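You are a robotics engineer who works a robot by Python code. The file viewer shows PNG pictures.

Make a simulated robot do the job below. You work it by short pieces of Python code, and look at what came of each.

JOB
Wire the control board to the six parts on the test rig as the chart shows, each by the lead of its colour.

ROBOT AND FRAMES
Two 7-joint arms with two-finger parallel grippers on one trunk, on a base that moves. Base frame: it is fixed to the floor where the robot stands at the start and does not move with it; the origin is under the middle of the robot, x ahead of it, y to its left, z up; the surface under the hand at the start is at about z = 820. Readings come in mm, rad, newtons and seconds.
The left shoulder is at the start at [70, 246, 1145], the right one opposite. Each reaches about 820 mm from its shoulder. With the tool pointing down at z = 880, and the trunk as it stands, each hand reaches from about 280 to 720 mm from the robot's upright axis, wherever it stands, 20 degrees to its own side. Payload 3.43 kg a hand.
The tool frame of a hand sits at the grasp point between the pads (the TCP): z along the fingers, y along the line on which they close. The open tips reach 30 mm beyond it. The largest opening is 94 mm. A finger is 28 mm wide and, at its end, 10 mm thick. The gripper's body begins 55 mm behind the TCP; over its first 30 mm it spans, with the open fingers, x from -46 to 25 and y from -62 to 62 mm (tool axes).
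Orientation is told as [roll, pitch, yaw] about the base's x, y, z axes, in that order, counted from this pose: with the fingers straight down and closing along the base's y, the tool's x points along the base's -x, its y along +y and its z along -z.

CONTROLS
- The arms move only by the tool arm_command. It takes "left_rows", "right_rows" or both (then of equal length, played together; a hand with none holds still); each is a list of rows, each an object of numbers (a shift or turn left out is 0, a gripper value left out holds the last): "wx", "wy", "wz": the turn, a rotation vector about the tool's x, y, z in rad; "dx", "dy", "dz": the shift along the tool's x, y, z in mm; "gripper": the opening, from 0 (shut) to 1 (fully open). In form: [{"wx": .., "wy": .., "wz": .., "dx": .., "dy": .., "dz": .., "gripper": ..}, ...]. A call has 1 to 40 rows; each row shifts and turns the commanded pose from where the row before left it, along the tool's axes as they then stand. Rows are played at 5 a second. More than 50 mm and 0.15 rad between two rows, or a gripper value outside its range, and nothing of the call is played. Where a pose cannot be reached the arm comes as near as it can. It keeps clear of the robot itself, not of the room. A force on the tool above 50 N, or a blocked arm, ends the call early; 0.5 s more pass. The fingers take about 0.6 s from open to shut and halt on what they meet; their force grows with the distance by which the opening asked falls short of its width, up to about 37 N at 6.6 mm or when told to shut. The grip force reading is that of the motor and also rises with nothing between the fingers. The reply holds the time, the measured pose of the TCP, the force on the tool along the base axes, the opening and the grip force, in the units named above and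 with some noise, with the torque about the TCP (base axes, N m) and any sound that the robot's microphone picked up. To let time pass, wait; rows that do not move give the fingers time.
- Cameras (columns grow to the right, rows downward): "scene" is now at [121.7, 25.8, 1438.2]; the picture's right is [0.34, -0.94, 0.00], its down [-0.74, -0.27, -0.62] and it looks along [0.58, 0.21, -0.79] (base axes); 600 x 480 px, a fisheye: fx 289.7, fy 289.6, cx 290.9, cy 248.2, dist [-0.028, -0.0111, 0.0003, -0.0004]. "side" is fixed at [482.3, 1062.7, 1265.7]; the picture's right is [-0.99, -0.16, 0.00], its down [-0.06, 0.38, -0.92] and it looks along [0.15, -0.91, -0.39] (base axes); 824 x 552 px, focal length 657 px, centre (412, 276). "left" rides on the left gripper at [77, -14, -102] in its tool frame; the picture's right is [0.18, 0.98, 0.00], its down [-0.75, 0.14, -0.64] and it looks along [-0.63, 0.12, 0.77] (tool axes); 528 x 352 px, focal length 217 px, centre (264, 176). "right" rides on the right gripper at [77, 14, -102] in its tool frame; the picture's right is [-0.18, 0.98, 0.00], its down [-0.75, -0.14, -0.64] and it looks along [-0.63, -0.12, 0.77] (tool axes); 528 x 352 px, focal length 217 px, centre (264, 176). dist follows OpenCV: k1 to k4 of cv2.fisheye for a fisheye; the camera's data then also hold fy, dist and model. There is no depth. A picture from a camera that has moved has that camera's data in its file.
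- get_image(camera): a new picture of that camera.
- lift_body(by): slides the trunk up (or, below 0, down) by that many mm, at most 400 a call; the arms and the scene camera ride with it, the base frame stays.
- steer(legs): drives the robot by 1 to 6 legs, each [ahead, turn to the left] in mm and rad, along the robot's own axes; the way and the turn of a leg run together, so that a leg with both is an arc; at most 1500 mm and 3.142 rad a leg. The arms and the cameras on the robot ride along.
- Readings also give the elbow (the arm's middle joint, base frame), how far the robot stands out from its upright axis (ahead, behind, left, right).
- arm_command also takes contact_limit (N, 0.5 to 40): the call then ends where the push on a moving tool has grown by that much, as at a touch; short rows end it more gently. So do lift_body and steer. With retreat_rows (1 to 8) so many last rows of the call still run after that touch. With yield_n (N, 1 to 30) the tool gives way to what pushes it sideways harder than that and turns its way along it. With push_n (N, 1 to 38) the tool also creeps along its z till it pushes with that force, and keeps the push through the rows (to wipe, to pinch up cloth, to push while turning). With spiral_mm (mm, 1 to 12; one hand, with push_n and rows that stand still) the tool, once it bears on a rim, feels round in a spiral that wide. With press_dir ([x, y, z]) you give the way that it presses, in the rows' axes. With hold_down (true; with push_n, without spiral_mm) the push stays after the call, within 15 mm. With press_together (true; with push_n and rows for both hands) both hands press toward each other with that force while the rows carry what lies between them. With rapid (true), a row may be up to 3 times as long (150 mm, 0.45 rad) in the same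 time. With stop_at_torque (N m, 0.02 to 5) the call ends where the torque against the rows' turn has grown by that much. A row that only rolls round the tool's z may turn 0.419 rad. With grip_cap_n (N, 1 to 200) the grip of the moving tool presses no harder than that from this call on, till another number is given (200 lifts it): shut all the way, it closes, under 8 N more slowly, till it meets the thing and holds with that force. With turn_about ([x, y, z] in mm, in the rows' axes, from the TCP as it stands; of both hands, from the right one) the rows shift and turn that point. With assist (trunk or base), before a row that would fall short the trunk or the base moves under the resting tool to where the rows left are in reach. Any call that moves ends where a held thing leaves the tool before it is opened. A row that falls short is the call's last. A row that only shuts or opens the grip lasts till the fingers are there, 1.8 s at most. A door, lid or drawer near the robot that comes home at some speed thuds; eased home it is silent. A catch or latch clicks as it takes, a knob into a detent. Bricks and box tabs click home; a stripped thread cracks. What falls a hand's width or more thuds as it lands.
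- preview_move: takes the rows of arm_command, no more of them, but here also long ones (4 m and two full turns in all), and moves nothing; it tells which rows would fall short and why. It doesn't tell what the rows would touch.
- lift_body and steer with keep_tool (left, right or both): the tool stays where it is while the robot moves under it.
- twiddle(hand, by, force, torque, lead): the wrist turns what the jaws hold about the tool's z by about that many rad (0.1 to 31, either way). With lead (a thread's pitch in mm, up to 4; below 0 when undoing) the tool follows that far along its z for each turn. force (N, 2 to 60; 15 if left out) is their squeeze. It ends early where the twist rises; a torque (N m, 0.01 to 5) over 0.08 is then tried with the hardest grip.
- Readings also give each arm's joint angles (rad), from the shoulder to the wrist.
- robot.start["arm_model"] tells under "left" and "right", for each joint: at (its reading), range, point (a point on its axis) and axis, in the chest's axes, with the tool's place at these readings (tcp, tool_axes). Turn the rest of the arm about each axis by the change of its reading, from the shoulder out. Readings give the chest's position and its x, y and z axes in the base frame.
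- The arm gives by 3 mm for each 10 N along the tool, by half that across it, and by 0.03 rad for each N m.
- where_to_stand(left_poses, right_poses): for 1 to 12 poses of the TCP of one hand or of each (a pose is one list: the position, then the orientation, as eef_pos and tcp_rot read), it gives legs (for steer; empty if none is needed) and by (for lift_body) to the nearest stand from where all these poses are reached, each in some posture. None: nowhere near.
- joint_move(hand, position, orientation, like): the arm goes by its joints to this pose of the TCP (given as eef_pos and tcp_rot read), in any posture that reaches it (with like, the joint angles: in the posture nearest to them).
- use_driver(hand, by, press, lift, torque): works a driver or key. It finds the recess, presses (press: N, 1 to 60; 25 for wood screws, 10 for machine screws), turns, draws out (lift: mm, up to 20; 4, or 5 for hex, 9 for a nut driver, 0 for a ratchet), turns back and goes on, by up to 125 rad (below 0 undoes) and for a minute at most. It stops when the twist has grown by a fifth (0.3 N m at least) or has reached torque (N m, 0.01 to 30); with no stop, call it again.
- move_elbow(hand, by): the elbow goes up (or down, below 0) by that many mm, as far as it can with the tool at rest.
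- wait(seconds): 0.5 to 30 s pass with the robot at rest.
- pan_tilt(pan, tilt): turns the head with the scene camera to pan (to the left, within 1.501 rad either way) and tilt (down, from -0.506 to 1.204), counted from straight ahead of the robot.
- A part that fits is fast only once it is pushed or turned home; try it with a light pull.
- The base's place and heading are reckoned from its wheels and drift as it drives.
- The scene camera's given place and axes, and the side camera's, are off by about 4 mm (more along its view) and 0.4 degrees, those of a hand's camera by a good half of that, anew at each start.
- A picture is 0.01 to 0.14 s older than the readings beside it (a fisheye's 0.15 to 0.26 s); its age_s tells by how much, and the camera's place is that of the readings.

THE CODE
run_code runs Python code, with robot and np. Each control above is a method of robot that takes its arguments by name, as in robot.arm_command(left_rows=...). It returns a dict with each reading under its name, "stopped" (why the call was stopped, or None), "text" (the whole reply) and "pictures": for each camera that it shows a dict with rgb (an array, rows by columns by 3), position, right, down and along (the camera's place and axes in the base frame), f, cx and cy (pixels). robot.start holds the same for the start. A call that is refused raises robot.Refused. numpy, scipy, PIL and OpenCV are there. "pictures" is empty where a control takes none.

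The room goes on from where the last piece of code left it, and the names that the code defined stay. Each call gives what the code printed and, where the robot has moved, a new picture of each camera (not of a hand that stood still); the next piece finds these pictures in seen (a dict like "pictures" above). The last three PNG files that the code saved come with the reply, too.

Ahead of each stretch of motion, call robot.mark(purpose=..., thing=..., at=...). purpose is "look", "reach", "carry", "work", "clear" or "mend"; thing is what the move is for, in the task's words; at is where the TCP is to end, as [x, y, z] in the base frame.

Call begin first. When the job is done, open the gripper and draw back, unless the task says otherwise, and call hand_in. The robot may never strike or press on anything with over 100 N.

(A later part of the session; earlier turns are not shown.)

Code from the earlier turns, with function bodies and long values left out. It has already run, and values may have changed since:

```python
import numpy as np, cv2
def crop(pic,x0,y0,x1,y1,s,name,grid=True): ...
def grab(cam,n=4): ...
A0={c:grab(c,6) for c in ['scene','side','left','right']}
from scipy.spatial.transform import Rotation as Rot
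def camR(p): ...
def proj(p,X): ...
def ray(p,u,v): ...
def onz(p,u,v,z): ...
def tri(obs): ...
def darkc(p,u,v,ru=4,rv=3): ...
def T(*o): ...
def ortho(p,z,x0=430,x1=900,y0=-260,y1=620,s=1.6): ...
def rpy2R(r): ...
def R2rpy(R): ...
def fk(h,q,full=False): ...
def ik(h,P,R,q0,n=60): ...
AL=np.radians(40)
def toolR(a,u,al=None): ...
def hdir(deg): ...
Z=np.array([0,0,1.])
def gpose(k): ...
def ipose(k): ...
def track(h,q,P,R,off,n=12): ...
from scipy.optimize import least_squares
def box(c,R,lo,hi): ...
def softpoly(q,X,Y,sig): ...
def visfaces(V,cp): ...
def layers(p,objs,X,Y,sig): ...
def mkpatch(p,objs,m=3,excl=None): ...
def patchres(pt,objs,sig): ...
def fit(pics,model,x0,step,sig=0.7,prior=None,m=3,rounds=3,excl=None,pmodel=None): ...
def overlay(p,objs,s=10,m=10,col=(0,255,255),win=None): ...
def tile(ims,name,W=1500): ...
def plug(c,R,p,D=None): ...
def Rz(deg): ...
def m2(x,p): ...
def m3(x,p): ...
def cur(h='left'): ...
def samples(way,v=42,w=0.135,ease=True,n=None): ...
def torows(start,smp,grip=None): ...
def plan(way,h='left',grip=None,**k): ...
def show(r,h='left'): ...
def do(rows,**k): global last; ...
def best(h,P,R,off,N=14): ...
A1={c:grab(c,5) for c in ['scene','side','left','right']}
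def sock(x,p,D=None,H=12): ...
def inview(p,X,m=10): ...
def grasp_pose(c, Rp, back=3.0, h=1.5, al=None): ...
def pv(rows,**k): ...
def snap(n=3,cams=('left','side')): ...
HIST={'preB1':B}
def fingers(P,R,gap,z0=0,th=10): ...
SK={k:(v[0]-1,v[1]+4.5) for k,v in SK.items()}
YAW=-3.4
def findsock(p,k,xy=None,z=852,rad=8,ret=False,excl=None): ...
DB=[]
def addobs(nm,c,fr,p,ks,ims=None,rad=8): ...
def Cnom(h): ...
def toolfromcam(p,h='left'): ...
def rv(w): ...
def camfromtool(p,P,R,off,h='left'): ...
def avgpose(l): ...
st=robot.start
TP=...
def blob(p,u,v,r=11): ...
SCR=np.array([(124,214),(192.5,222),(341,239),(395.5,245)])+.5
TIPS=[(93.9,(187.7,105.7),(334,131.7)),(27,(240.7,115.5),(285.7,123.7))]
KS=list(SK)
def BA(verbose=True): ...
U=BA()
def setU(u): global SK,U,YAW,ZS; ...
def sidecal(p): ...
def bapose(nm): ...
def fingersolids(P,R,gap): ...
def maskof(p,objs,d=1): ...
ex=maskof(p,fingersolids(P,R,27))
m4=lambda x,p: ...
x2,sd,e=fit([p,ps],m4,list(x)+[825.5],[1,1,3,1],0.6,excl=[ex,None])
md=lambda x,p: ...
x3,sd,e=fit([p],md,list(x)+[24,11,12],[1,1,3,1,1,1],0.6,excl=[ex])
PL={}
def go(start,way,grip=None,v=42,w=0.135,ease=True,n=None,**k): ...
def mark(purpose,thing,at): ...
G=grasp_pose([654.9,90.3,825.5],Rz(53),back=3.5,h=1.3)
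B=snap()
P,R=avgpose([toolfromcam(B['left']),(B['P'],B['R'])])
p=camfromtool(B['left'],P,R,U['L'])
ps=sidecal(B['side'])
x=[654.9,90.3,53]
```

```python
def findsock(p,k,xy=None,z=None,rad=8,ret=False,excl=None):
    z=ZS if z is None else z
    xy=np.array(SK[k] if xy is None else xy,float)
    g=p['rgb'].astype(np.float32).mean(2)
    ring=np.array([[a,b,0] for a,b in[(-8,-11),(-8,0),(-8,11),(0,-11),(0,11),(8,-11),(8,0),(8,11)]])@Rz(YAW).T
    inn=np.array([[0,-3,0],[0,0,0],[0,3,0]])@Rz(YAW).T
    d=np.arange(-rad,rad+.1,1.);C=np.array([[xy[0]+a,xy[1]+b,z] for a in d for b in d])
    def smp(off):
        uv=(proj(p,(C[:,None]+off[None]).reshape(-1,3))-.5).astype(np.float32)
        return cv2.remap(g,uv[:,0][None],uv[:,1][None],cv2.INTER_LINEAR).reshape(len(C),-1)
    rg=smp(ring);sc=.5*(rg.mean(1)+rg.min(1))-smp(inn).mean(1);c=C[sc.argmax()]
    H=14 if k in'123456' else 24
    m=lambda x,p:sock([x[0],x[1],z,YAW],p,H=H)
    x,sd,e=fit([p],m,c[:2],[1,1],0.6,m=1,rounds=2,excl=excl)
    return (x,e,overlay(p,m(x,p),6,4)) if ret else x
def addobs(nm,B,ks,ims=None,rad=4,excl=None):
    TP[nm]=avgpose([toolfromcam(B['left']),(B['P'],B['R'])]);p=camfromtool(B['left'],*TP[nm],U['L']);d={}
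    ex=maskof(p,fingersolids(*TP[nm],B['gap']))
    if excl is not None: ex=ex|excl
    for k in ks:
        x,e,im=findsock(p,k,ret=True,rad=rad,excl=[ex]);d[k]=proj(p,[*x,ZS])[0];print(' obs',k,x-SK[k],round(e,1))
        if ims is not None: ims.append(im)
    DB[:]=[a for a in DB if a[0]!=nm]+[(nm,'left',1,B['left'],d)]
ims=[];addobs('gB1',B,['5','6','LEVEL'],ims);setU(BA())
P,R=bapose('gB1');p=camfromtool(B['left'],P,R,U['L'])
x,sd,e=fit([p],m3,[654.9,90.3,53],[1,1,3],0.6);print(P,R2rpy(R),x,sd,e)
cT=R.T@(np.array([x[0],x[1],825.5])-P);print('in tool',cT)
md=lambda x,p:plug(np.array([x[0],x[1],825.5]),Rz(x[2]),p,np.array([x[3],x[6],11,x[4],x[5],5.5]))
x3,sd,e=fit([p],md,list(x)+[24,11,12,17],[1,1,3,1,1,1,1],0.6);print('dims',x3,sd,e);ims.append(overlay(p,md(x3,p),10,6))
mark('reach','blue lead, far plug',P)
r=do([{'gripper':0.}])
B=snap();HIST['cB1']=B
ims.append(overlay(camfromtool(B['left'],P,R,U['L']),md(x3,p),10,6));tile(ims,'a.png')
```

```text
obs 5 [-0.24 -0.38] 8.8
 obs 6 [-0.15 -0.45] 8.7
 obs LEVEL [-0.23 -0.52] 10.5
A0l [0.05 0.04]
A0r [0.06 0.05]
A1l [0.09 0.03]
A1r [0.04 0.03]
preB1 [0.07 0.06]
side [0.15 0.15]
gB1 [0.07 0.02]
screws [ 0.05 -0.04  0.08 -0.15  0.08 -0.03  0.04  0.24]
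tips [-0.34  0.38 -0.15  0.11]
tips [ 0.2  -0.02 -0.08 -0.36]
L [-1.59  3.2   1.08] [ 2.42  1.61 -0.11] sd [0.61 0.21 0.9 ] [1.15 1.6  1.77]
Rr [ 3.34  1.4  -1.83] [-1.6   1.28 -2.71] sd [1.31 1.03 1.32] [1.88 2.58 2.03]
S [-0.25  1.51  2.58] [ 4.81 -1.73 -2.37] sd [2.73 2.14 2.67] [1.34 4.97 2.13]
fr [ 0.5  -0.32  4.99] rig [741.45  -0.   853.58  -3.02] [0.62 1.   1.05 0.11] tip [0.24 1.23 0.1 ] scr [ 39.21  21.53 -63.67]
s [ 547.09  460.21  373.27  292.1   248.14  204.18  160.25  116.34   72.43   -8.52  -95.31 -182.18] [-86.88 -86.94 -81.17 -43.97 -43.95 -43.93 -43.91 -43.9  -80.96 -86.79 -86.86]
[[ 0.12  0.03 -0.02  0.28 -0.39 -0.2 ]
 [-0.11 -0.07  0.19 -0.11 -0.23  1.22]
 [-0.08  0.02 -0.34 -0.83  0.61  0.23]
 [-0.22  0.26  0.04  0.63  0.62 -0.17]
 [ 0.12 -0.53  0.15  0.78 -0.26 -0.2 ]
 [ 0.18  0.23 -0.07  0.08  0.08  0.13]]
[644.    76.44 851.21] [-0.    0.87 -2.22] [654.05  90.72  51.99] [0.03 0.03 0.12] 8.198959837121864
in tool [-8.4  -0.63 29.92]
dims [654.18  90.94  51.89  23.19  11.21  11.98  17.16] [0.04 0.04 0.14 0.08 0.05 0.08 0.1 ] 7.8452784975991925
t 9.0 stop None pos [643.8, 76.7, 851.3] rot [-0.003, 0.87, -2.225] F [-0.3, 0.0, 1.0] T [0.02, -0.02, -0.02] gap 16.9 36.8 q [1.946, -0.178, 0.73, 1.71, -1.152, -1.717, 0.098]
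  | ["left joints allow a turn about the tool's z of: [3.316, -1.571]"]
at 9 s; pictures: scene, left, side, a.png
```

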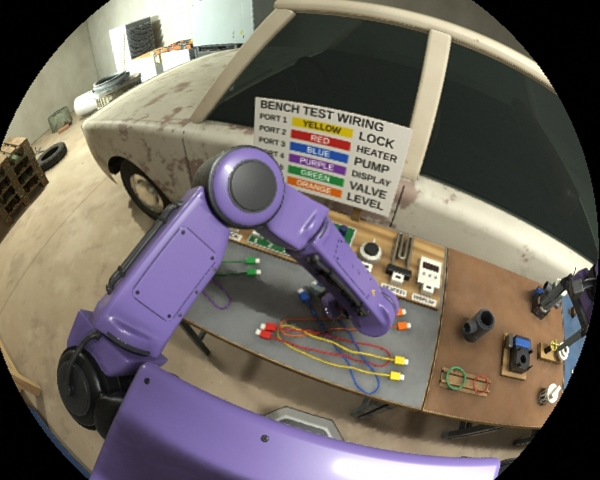

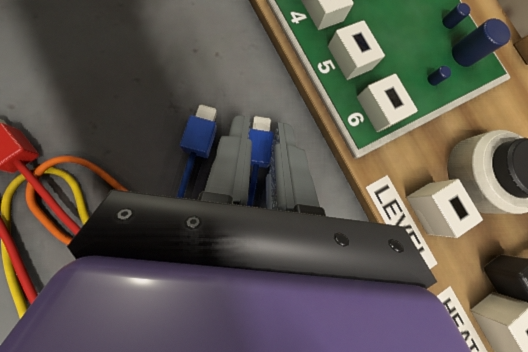

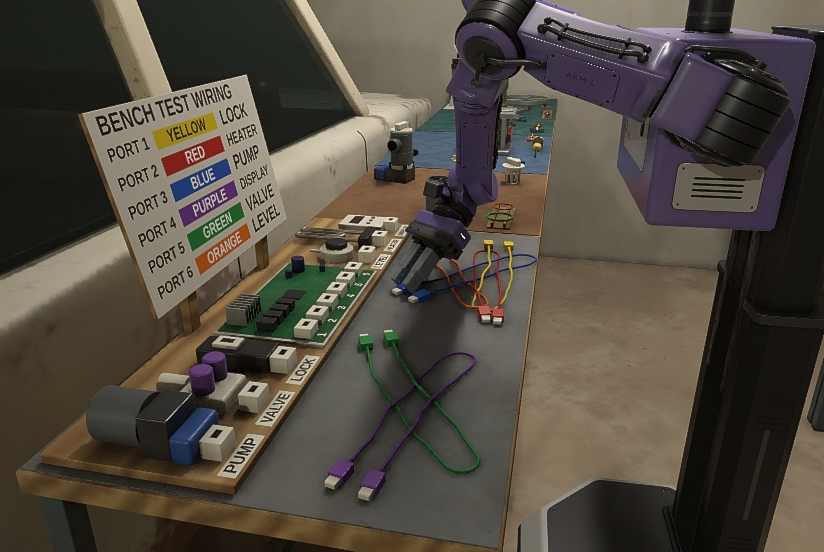

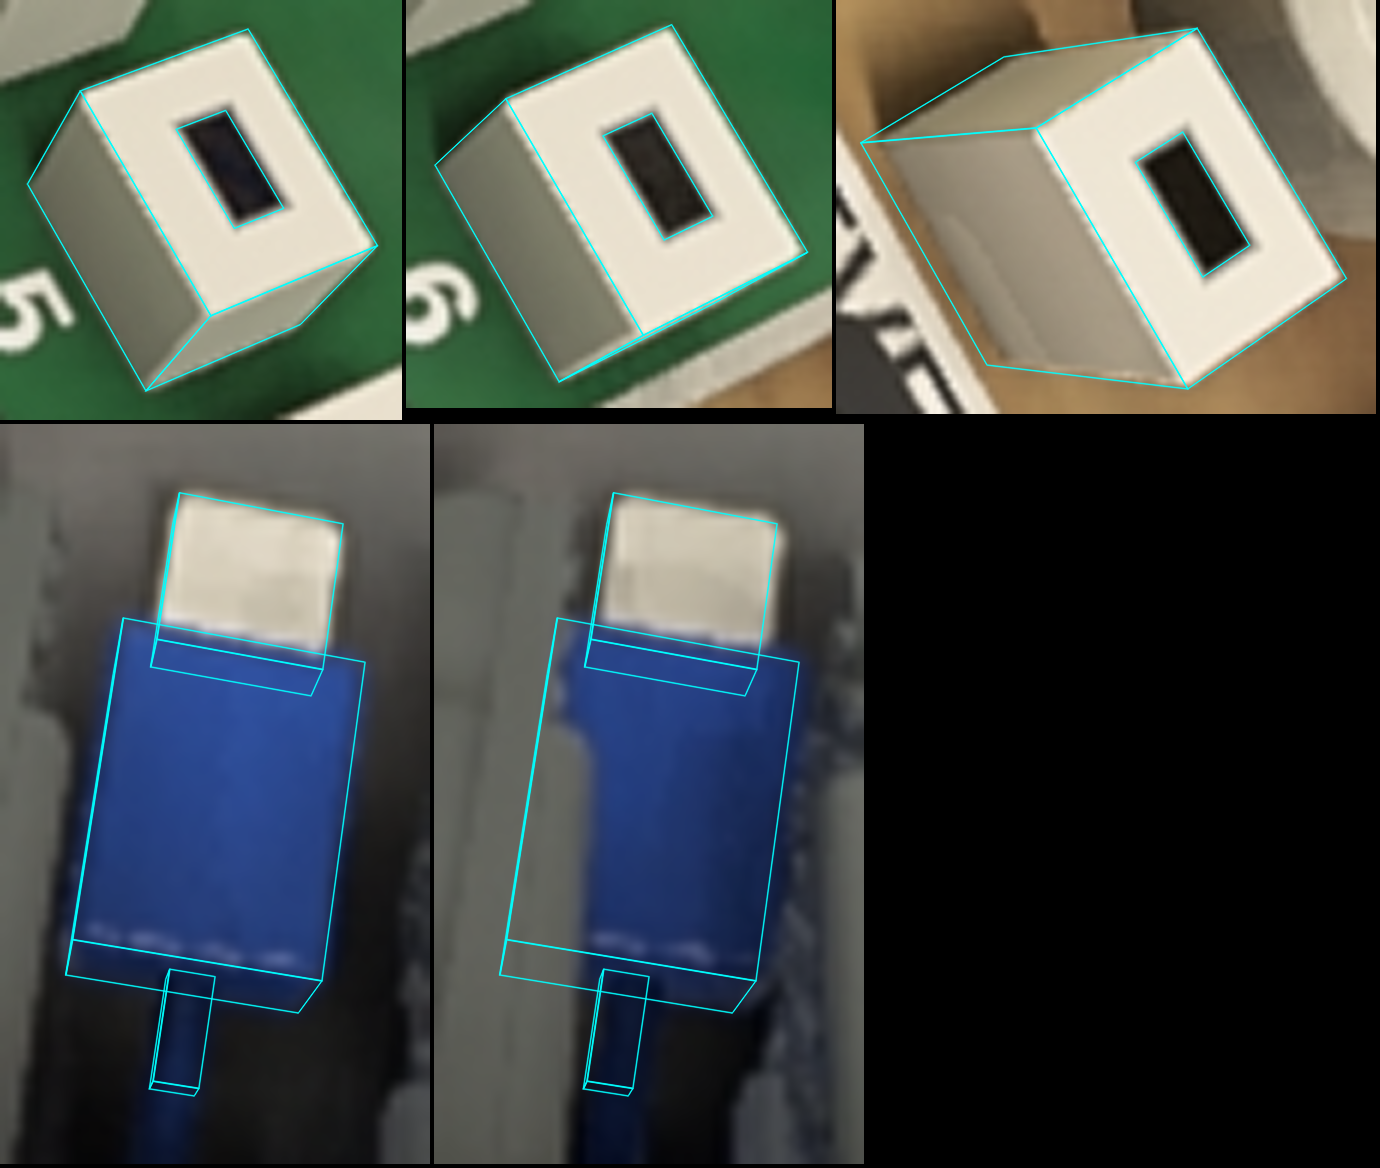

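```python
DIM=np.array([23.3,17,11,11.2,12,5.5]);TIPL=DIM[0]/2+DIM[3]
def RpT(al):  # plug axes (a, side, up) in the tool frame for grasp angle al
    a=np.array([np.sin(al),0,np.cos(al)]);u=np.array([np.cos(al),0,-np.sin(al)]);return np.c_[a,np.cross(u,a),u]
def inhand(B,c0,al=None,free_depth=False,free_pitch=False,show_=None):
    al=AL if al is None else al
    p=camfromtool(B['left'],np.zeros(3),np.eye(3),U['L']);Rp=RpT(al)
    ex=maskof(p,fingersolids(np.zeros(3),np.eye(3),B['gap'])[1:2]+fingersolids(np.zeros(3),np.eye(3),B['gap'])[0:1],0)
    ex|=maskof(p,[box(np.zeros(3),np.eye(3),[0,-30,-60],[16.5,-B['gap']/2+2.3,3])],0)
    def m(x,p): return plug(c0+Rp@np.array([x[0],x[1],x[2]]),RpT(al+np.radians(x[4]))@Rz(x[3]),p)
    x,sd,e=fit([p],m,np.zeros(5),[1,1,1,2,3],0.6,excl=[ex],m=2,prior=lambda x:np.array([x[2]/(3 if free_depth else .02),x[3]/.5,x[4]/(10 if free_pitch else .05)]))
    c=c0+Rp@x[:3];print(' inhand d',x,'sd',sd,round(e,1),'c',c)
    if show_ is not None: show_.append(overlay(p,m(x,p),10,8))
    return c,al+np.radians(x[4])
ims=[];cT[1]=0
c_in,al_in=inhand(B,cT,show_=ims);inhand(B,cT,free_depth=True);inhand(B,cT,free_depth=True,free_pitch=True)
def insert_pose(k,c_in,al,dz,dxy=(0,0)):
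    # dz: height of the tip's end above the socket's top
    R=toolR(-Z,-hdir(YAW),al);tip=c_in+RpT(al)[:,0]*TIPL
    return np.array([SK[k][0]+dxy[0],SK[k][1]+dxy[1],ZS+dz])-R@tip,R
def slerp(Ra,Rb,s): return Ra@rv(s*Rot.from_matrix(Ra.T@Rb).as_rotvec())
def carry_samples(start,mids,end,c_in,**k):
    # mids: (plug centre, share of the turn)
    way=[(start[0]+start[1]@c_in,start[1])]+[(np.array(c,float),slerp(start[1],end[1],s) if np.isscalar(s) else s) for c,s in mids]+[(end[0]+end[1]@c_in,end[1])]
    return [(c-R@c_in,R) for c,R in samples(way,**k)]
PLUGGED={}
def ground(X):
    X=np.atleast_2d(X);l=(X[:,:2]-np.array(SK['LEVEL']))@Rz(YAW)[:2,:2];h=np.full(len(X),824.)
    on=(l[:,1]>-225)&(l[:,1]<600)
    h[on&(l[:,0]>-40)]=840;h[on&(l[:,0]>-13)]=854;h[on&(l[:,0]>13)]=866;h[on&(l[:,0]>35)]=885;h[on&(l[:,0]>120)]=1200
    for k in PLUGGED:
        d=np.abs((X[:,:2]-np.array(SK[k]))@Rz(YAW)[:2,:2]);h[(d[:,0]<7)&(d[:,1]<9.5)]=ZS+26
    return h
def handpts(gap,c_in=None,al=None):
    o={}
    def grid(lo,hi,st=4):
        return np.array(np.meshgrid(*[np.linspace(a,b,max(2,int((b-a)/st)+1)) for a,b in zip(lo,hi)])).reshape(3,-1).T
    f=np.vstack([grid([-14,gap/2,0],[14,gap/2+10.5,30]),grid([-16,gap/2,-55],[16.5,gap/2+18,3])]);o['fing']=np.vstack([f,f*[1,-1,1]])
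    o['body']=grid([-46,-62,-120],[25,62,-55],8);o['cam']=grid([65,-34,-128],[105,4,-88],8)
    if c_in is not None:o['plug']=c_in+grid([-12,-8.5,-5.5],[TIPL,8.5,5.5])@RpT(al).T
    return o
def clearance(smp,gap,c_in=None,al=None):
    hp=handpts(gap,c_in,al)
    for k,pts in hp.items():
        print(' ',k,[int((lambda X:(X[:,2]-ground(X)).min())(P+pts@R.T)) for P,R in smp])
E=insert_pose('3',c_in,al_in,7);c=P+R@c_in
smp=carry_samples((P,R),[(c+[3,3,16],0.04),([700,150,878],0.6),([738,195,890],0.95)],E,c_in,v=30)
clearance(smp,17,c_in,al_in);rows=torows((P,R),smp);print(len(rows),pv(rows),E[0],R2rpy(E[1]));tile(ims,'a.png')
```

```text
inhand d [ 0.47  0.1  -0.   -0.45 -0.  ] sd [0.03 0.06 0.02 0.2  0.05] 9.6 c [-8.1  -0.1  30.27]
 inhand d [ 0.95 -0.   -1.15 -0.5   0.01] sd [0.23 0.09 0.54 0.2  0.05] 9.6 c [-8.66  0.   31.39]
 inhand d [ 1.52 -0.02 -2.6  -0.74  1.29] sd [0.32 0.1  0.77 0.2  0.56] 9.6 c [-9.41  0.02 32.76]
  fing [5, 14, 19, 23, 27, 30, 32, 35, 37, 39, 42, 43, 43, 44, 43, 41, 40, 37, 35, 26, 20]
  body [35, 45, 51, 57, 62, 67, 73, 78, 84, 90, 96, 98, 98, 100, 101, 103, 105, 106, 108, 106, 103]
  cam [141, 150, 154, 157, 158, 157, 155, 153, 149, 145, 141, 135, 127, 120, 113, 107, 101, 95, 89, 82, 77]
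  plug [3, 12, 16, 20, 22, 24, 25, 26, 27, 27, 28, 29, 22, 22, 20, 21, 23, 24, 12, 9, 6]
21 every row is in reach [726.58 205.35 901.42] [ 0.   -0.7  -0.05]
at 9 s; pictures: scene, side, a.png
```

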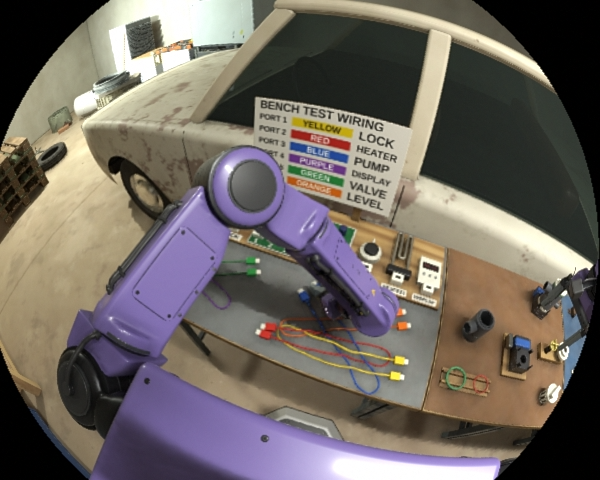

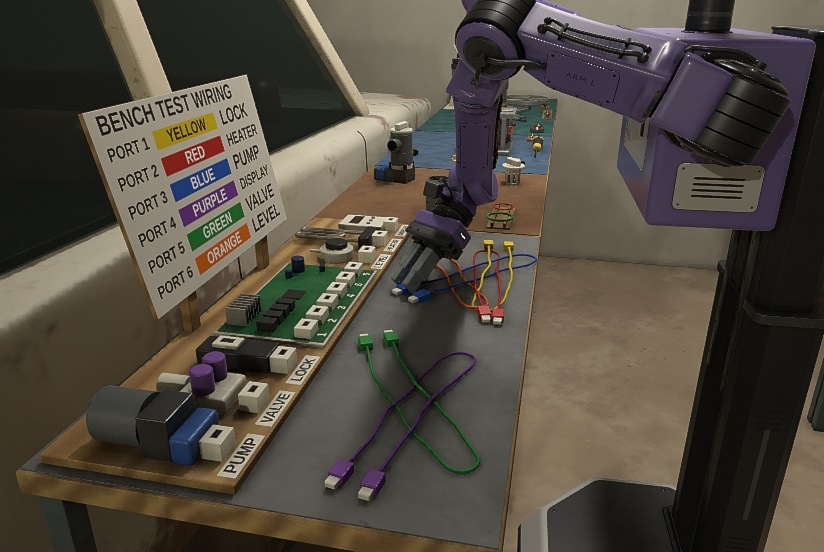

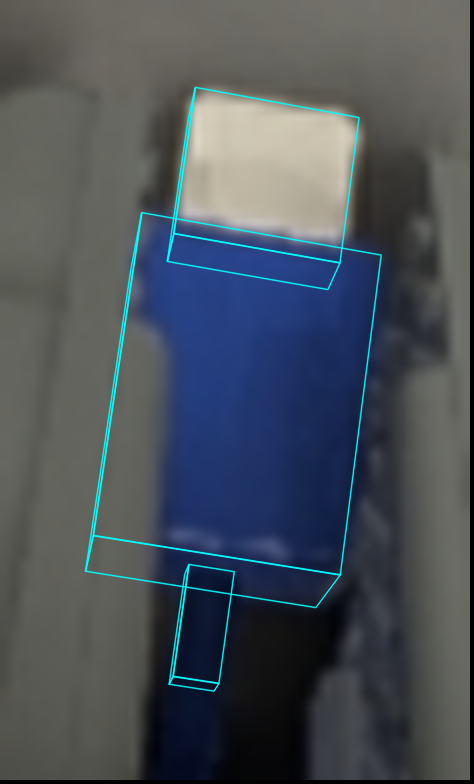

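```python
mark('carry','blue lead to port 3',E[0])
r=do(rows);print(E[0],R2rpy(E[1]))
B=snap();HIST['piB1']=B;print(toolfromcam(B['left'])[0])
crop(B['left'],170,20,360,210,6,'a.png');crop(B['side'],280,215,560,345,5,'b.png')
```

```text
t 13.7 stop None pos [726.5, 206.5, 901.6] rot [-0.004, -0.698, -0.052] F [-1.2, 0.6, -0.5] T [0.03, -0.02, 0.03] gap 16.9 37.6 q [2.07, 0.819, 0.705, 2.065, -2.107, -0.922, 1.829]
  | ["left joints allow a turn about the tool's z of: [5.934, -1.396]"]
[726.58 205.35 901.42] [ 0.   -0.7  -0.05]
[725.52 205.45 901.43]
at 14 s; pictures: scene, left, side, a.png, b.png
```

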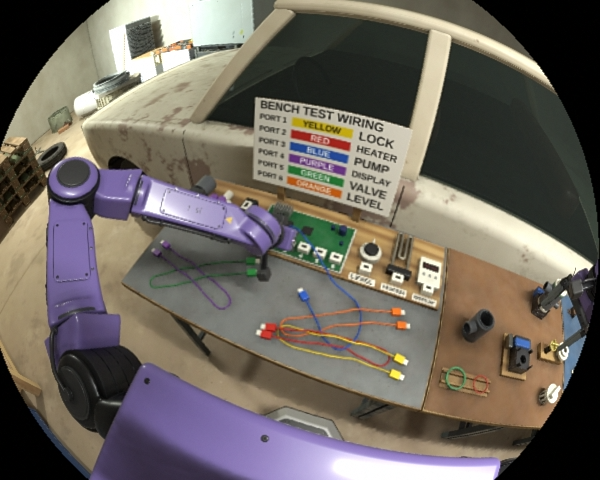

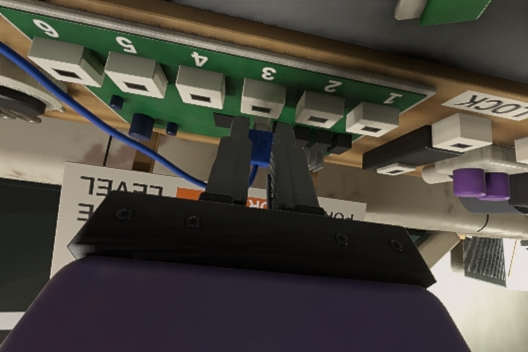

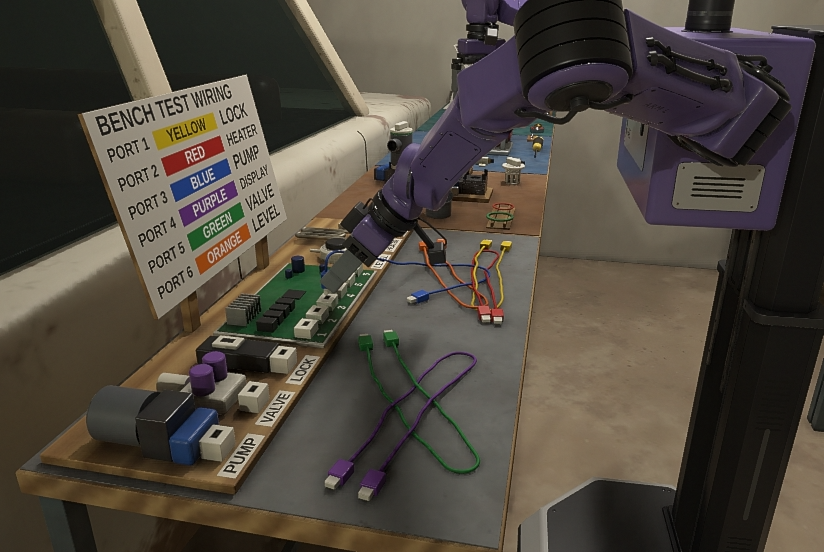

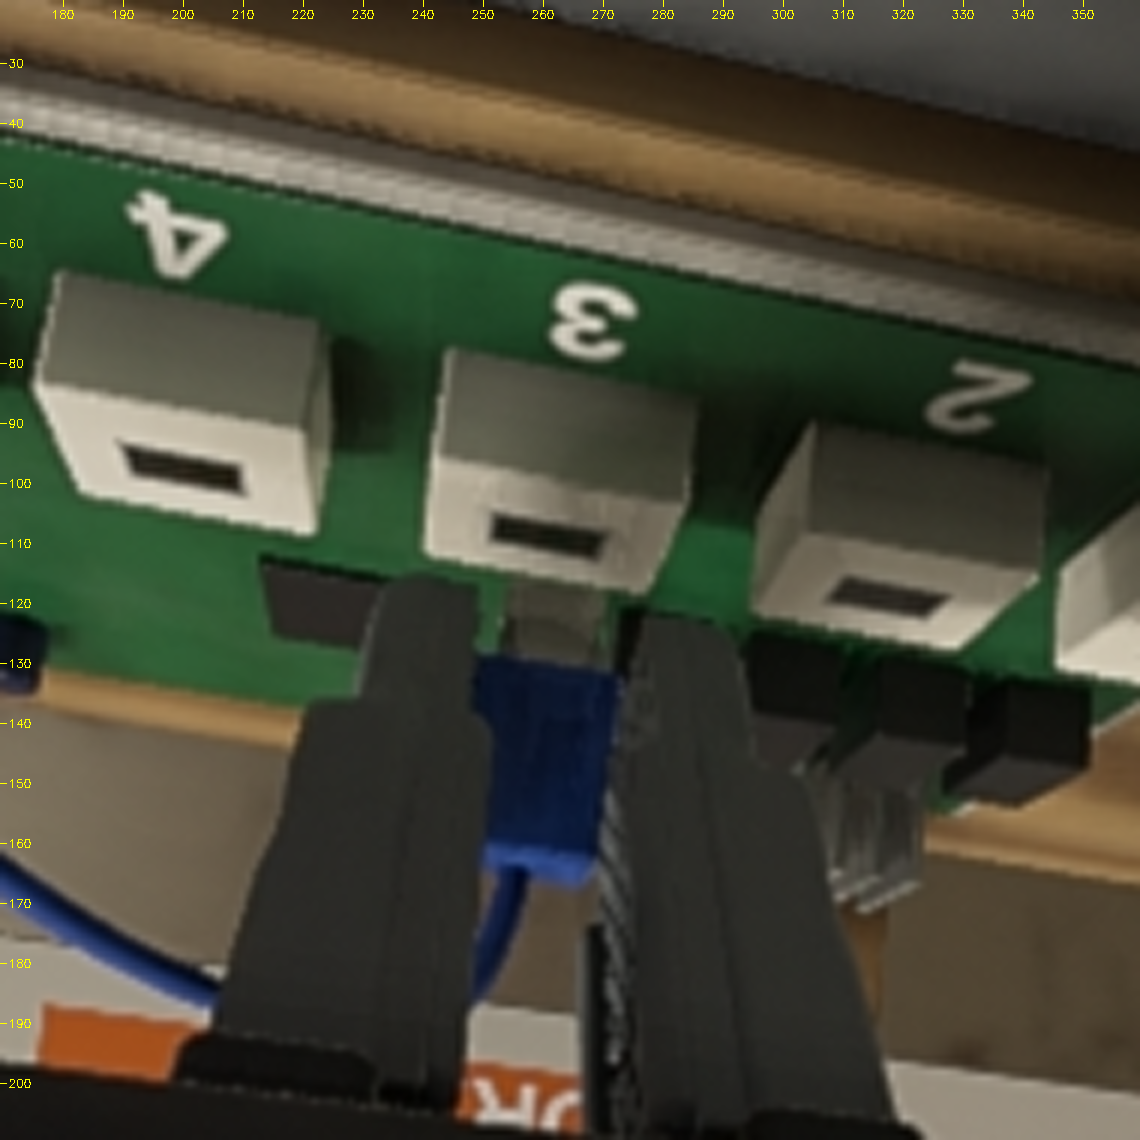

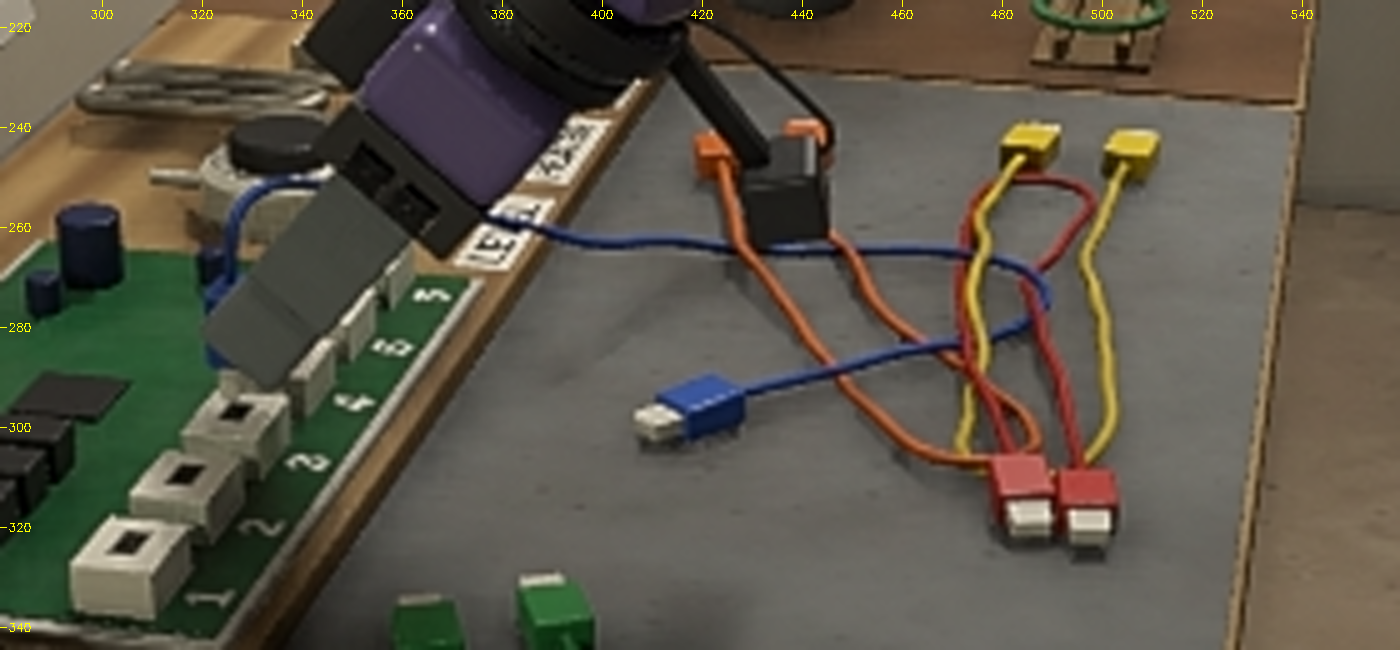

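```python
ims=[];addobs('piB1',B,['1','2','3','4','5','6'],ims);setU(BA(False));print(U['L'],U['rig'],U['hp'][-1])
P,R=bapose('piB1');print(P,R2rpy(R))
c2,_=inhand(B,c_in,show_=ims);inhand(B,c_in,free_depth=True,free_pitch=True)
for c_ in(c_in,c2):
    tip=P+R@(c_+RpT(AL)[:,0]*TIPL);print('tip-hole',tip-[*SK['3'],ZS])
ps=sidecal(B['side'])
ims.append(overlay(ps,plug(P+R@c_in,R@RpT(AL),ps)+sock([*SK['3'],ZS,YAW],ps),14,8))
ims.append(cv2.resize(B['side']['rgb'][262:312,305:350],None,fx=14,fy=14,interpolation=cv2.INTER_CUBIC))
tile(ims,'a.png')
```

```text
obs 1 [-1.35 -2.24] 12.1
 obs 2 [-1.31 -1.47] 9.7
 obs 3 [-1.15 -1.28] 13.9
 obs 4 [-1.4  -0.78] 10.0
 obs 5 [-1.38 -0.53] 11.1
 obs 6 [-1.42 -0.17] 12.8
[-1.8   3.25  0.94  0.    0.    0.  ] [741.42   0.   853.3   -0.05] [-0.02  0.71  0.23  0.   -0.    0.  ]
[725.99 206.68 901.75] [-0.   -0.7  -0.05]
 inhand d [ 0.21  0.81  0.    2.05 -0.02] sd [0.04 0.06 0.02 0.19 0.05] 8.8 c [-7.96 -0.91 30.43]
 inhand d [-2.48  1.47  7.89  1.52 -6.65] sd [0.22 0.07 0.62 0.17 0.49] 8.8 c [-3.65 -1.58 23.3 ]
tip-hole [-0.78  1.61  7.6 ]
tip-hole [-0.83  0.8   7.39]
at 14 s; pictures: a.png
```

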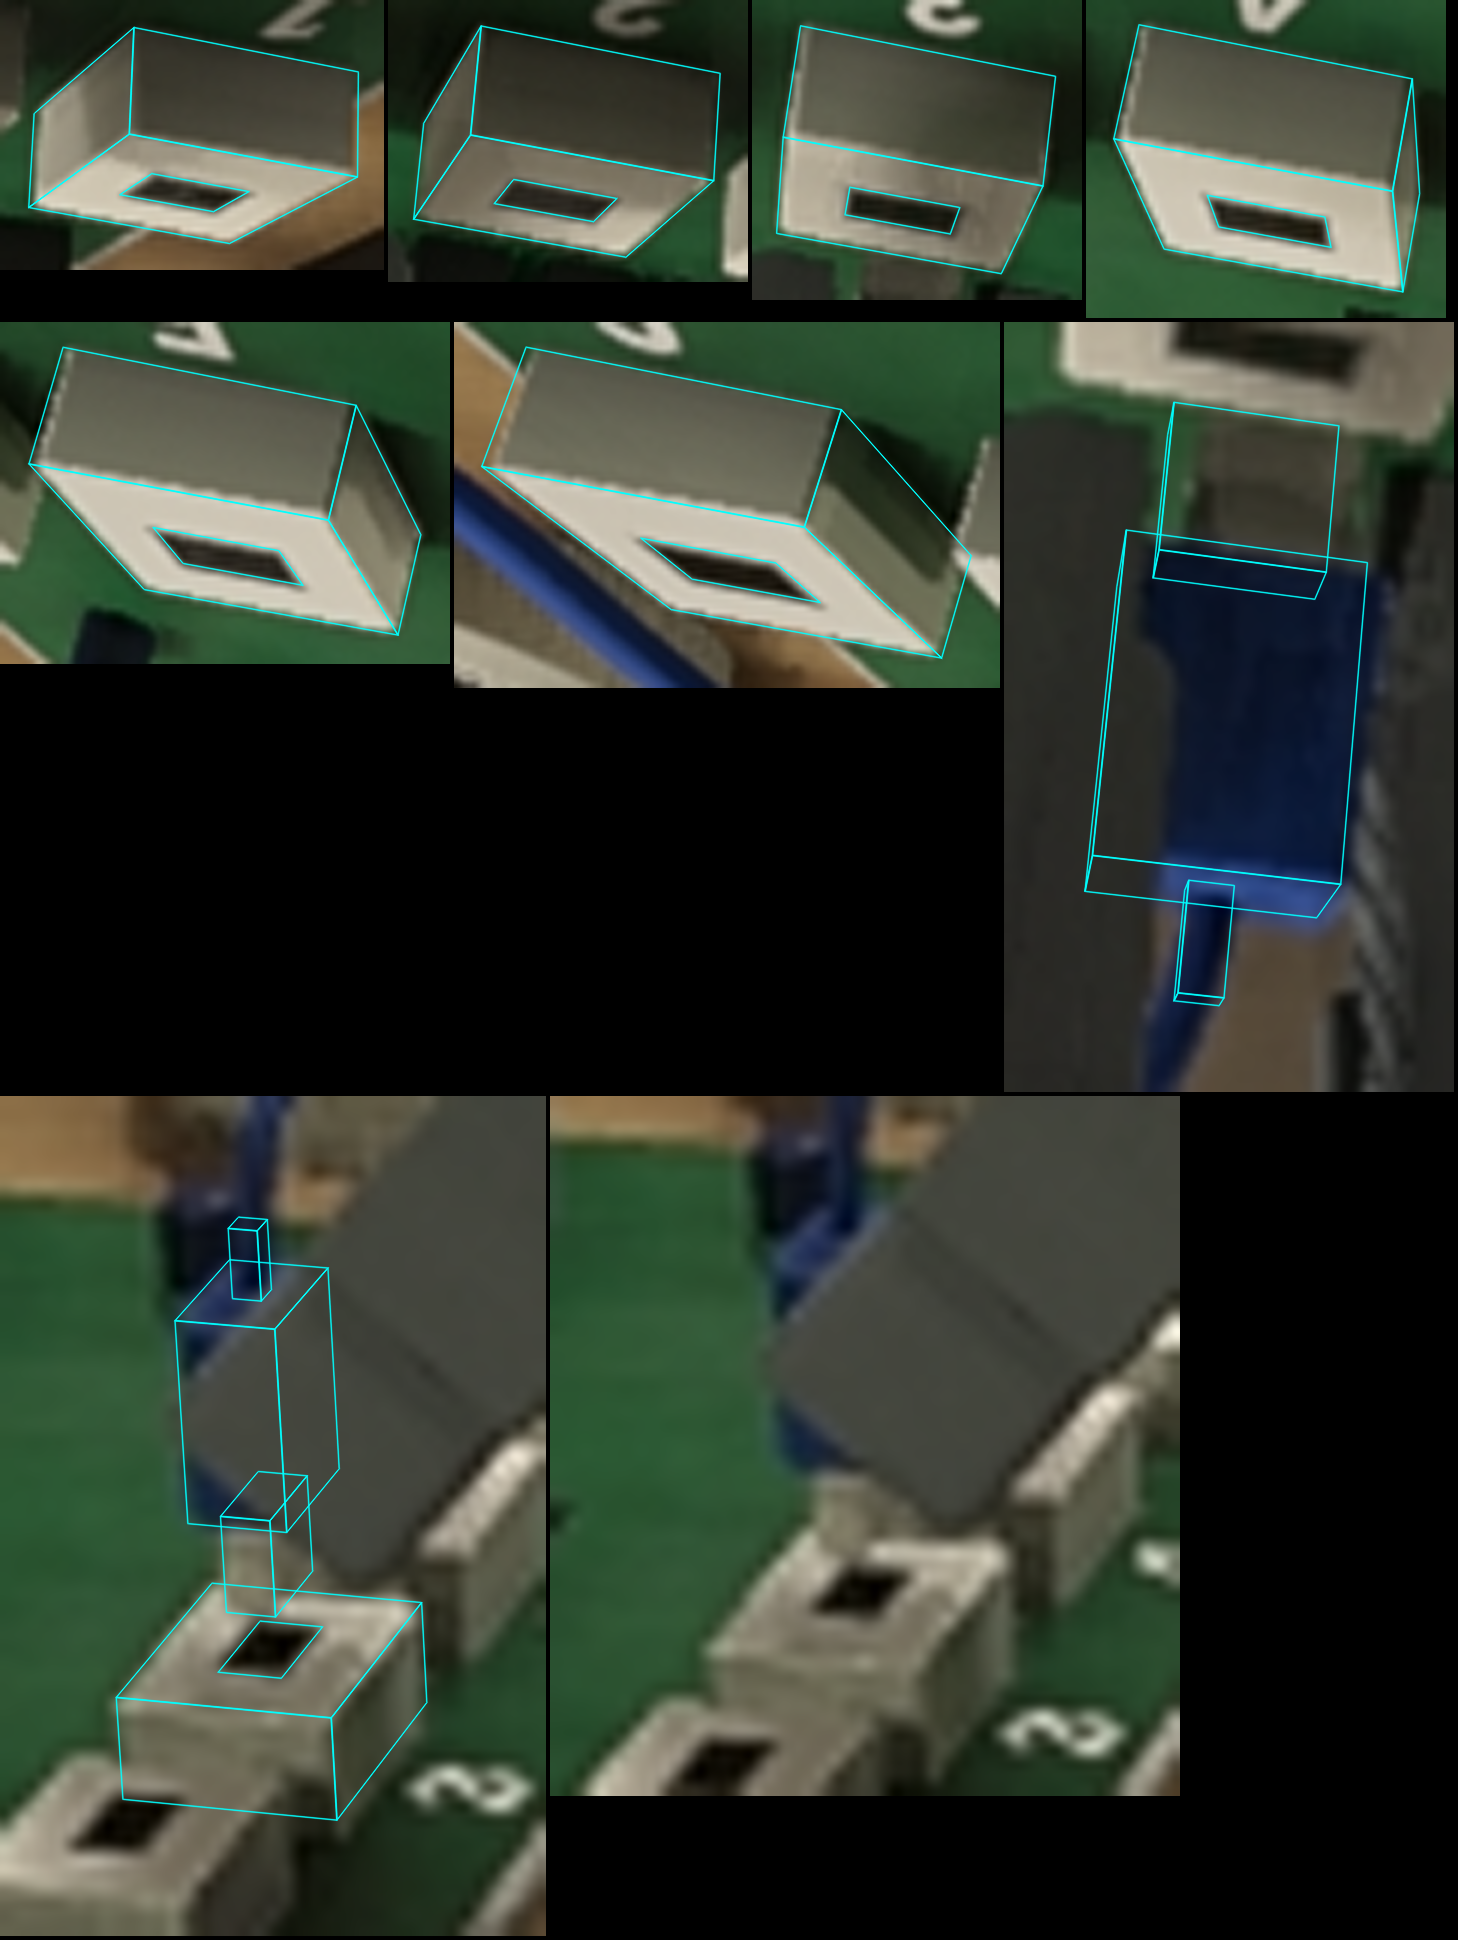

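```python
def enh(p,g=0.6):
    q=dict(p);q['rgb']=(255*(p['rgb']/255.)**g).astype(np.uint8);return q
def cmp_inhand(B,c_in,al,ref=None):
    p=enh(camfromtool(B['left'],np.zeros(3),np.eye(3),U['L']));w=(238,95,288,175)
    o=[overlay(p,plug(c_in,RpT(al),p)[:2],9,win=w),overlay(p,[np.array([[0,0,0.],[0,0,0.01],[0,.01,0]])],9,win=w)]
    if ref is not None:
        p=enh(camfromtool(ref['left'],np.zeros(3),np.eye(3),U['L']));o.append(overlay(p,plug(c_in,RpT(al),p)[:2],9,win=w))
    return o
c_in,_=inhand(HIST['cB1'],c_in)
tile(cmp_inhand(B,c_in,AL,HIST['cB1']),'a.png')
print(P+R@(c_in+RpT(AL)[:,0]*TIPL)-[*SK['3'],ZS])
```

```text
inhand d [-0.27 -0.04 -0.   -0.48 -0.  ] sd [0.03 0.06 0.02 0.2  0.05] 9.6 c [-8.27 -0.06 30.07]
[-0.78  1.65  7.86]
at 14 s; pictures: a.png
```

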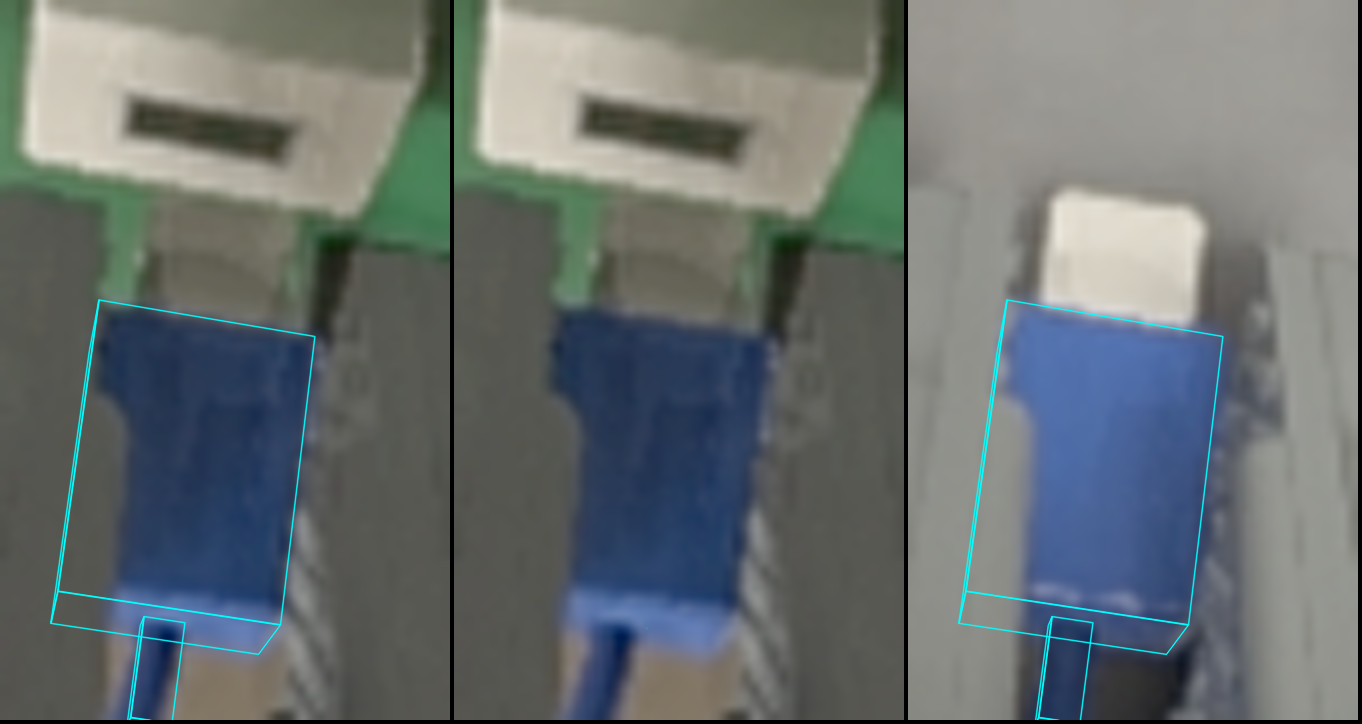

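```python
def zrows(R,steps,grip=None):
    rows=[]
    for d in steps:
        t=R.T@np.array(d,float);row=dict(dx=float(t[0]),dy=float(t[1]),dz=float(t[2]))
        if grip is not None:row['gripper']=grip
        rows.append(row)
    return rows
def tipdepth(k,c_in,al):
    P,R=cur();return P+R@(c_in+RpT(al)[:,0]*TIPL)-[*SK[k],ZS]
E=insert_pose('3',c_in,AL,-11.2)
mark('carry','blue lead to port 3',E[0])
r=do(zrows(R,[[.9,-1.65,-2.5],[0,0,-2.5],[0,0,-2],[0,0,-2],[0,0,-2.5],[0,0,-2.5],[0,0,-2.5],[0,0,-2],[0,0,-1.5]]),contact_limit=10)
print(tipdepth('3',c_in,AL))
B=snap();tile(cmp_inhand(B,c_in,AL)+[cv2.resize(B['side']['rgb'][262:312,305:350],None,fx=14,fy=14,interpolation=cv2.INTER_CUBIC)],'a.png',1600)
```

```text
t 16.4 stop stopped in row 9 (left hand): the force on the tool changed by as much as was asked; the commanded pose now lies on the row's line, as far along as the tool got pos [726.0, 203.6, 887.5] rot [-0.003, -0.702, -0.052] F [-1.9, 0.1, 1.5] T [0.05, -0.01, 0.03] gap 16.9 36.1 q [2.023, 0.803, 0.709, 2.046, -2.164, -0.918, 1.873]
  | ["left joints allow a turn about the tool's z of: [6.109, -1.222]", "stopped in row 9 (left hand): the force on the tool changed by as much as was asked; the commanded pose now lies on the row's line, as far along as the tool got"]
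[-0.6  -1.47 -6.27]
at 16 s; pictures: scene, left, side, a.png
```

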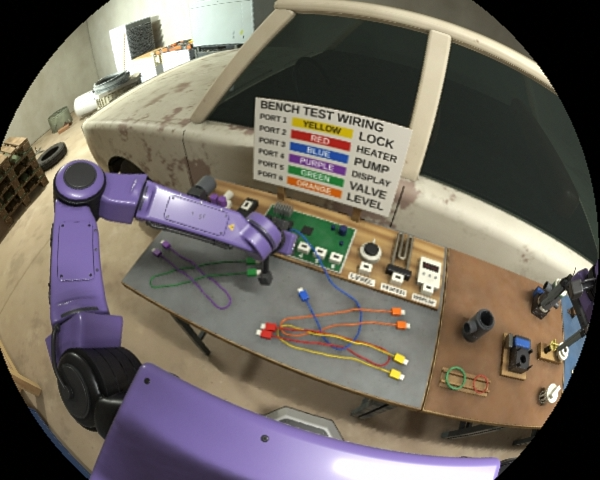

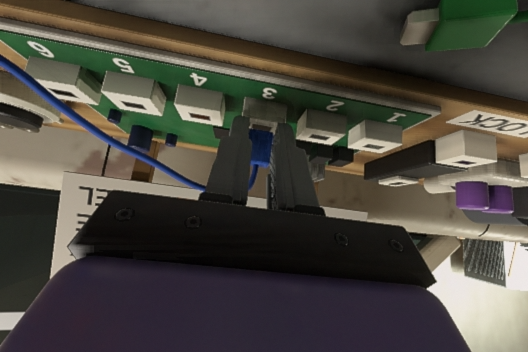

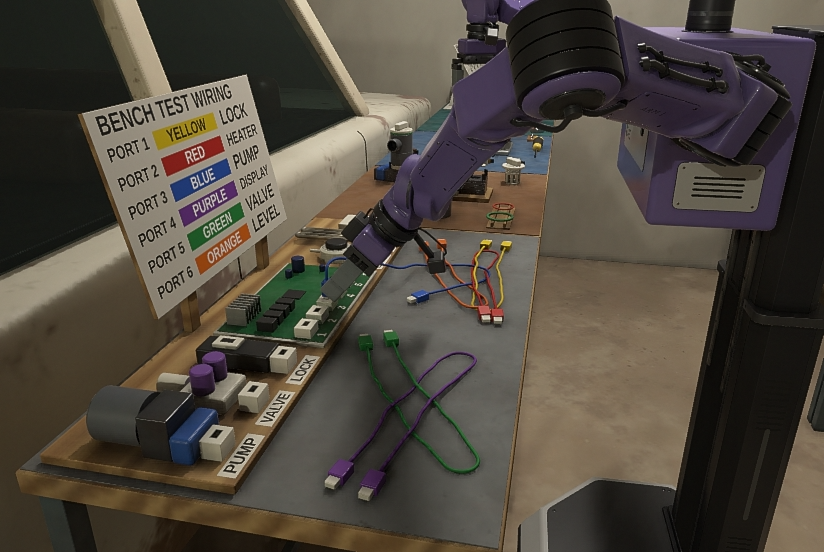

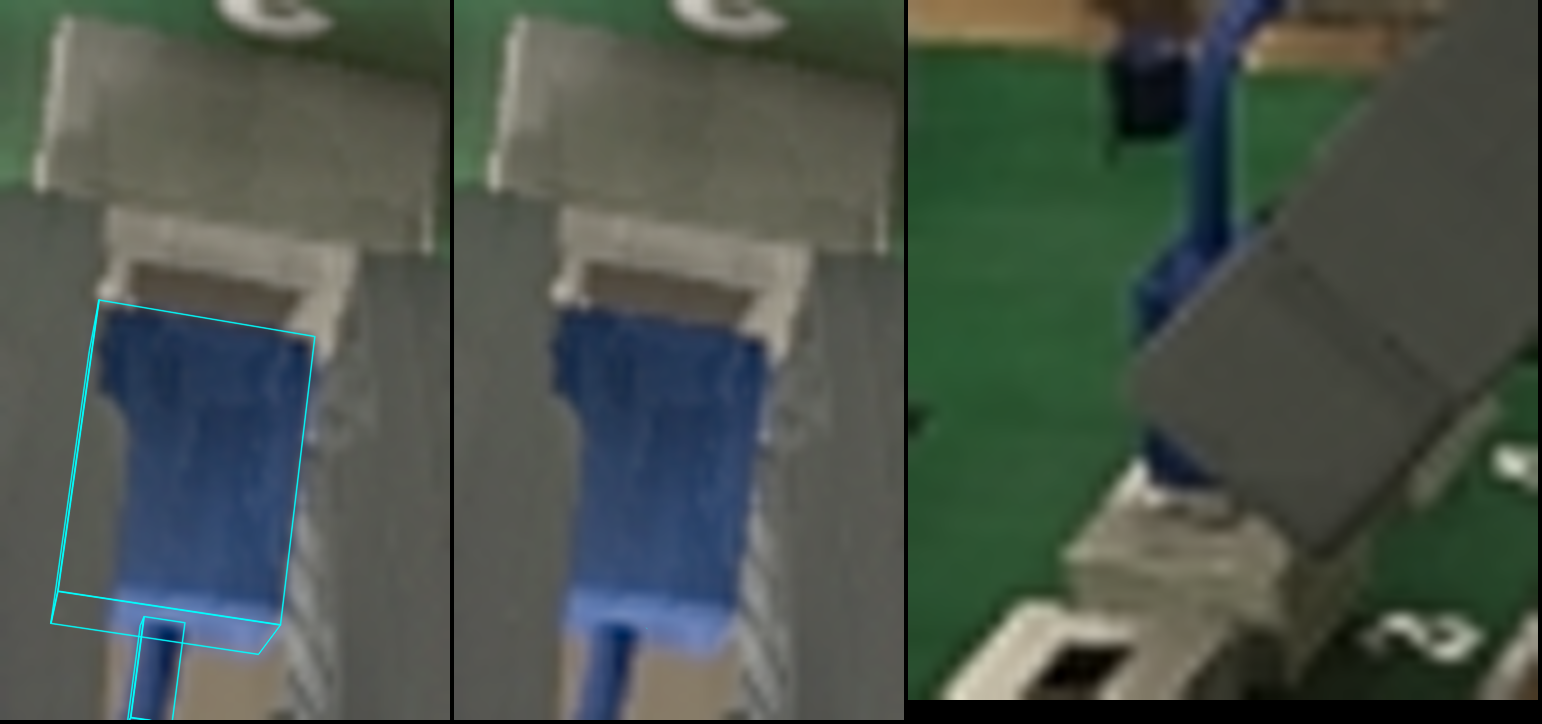

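```python
P,R=cur();d=R.T@np.array([0.12,-0.006,-1]);d/=np.linalg.norm(d)
mark('work','blue lead, press home in port 3',E[0])
r=do([{'dx':0.}]*6,push_n=20,press_dir=[float(a) for a in d])
print(tipdepth('3',c_in,AL))
B=snap();tile(cmp_inhand(B,c_in,AL)+[cv2.resize(B['side']['rgb'][262:312,305:350],None,fx=14,fy=14,interpolation=cv2.INTER_CUBIC)],'a.png',1600)
```

```text
t 17.9 stop None pos [726.7, 204.4, 882.0] rot [-0.003, -0.718, -0.05] F [-4.2, 1.9, 17.6] T [0.03, -0.21, 0.07] gap 16.9 37.3 q [1.997, 0.799, 0.714, 2.037, -2.206, -0.922, 1.902]
  | ["left joints allow a turn about the tool's z of: [6.109, -1.222]", 'heard: snap']
[  0.75  -0.65 -11.35]
at 18 s; pictures: scene, left, side, a.png
```

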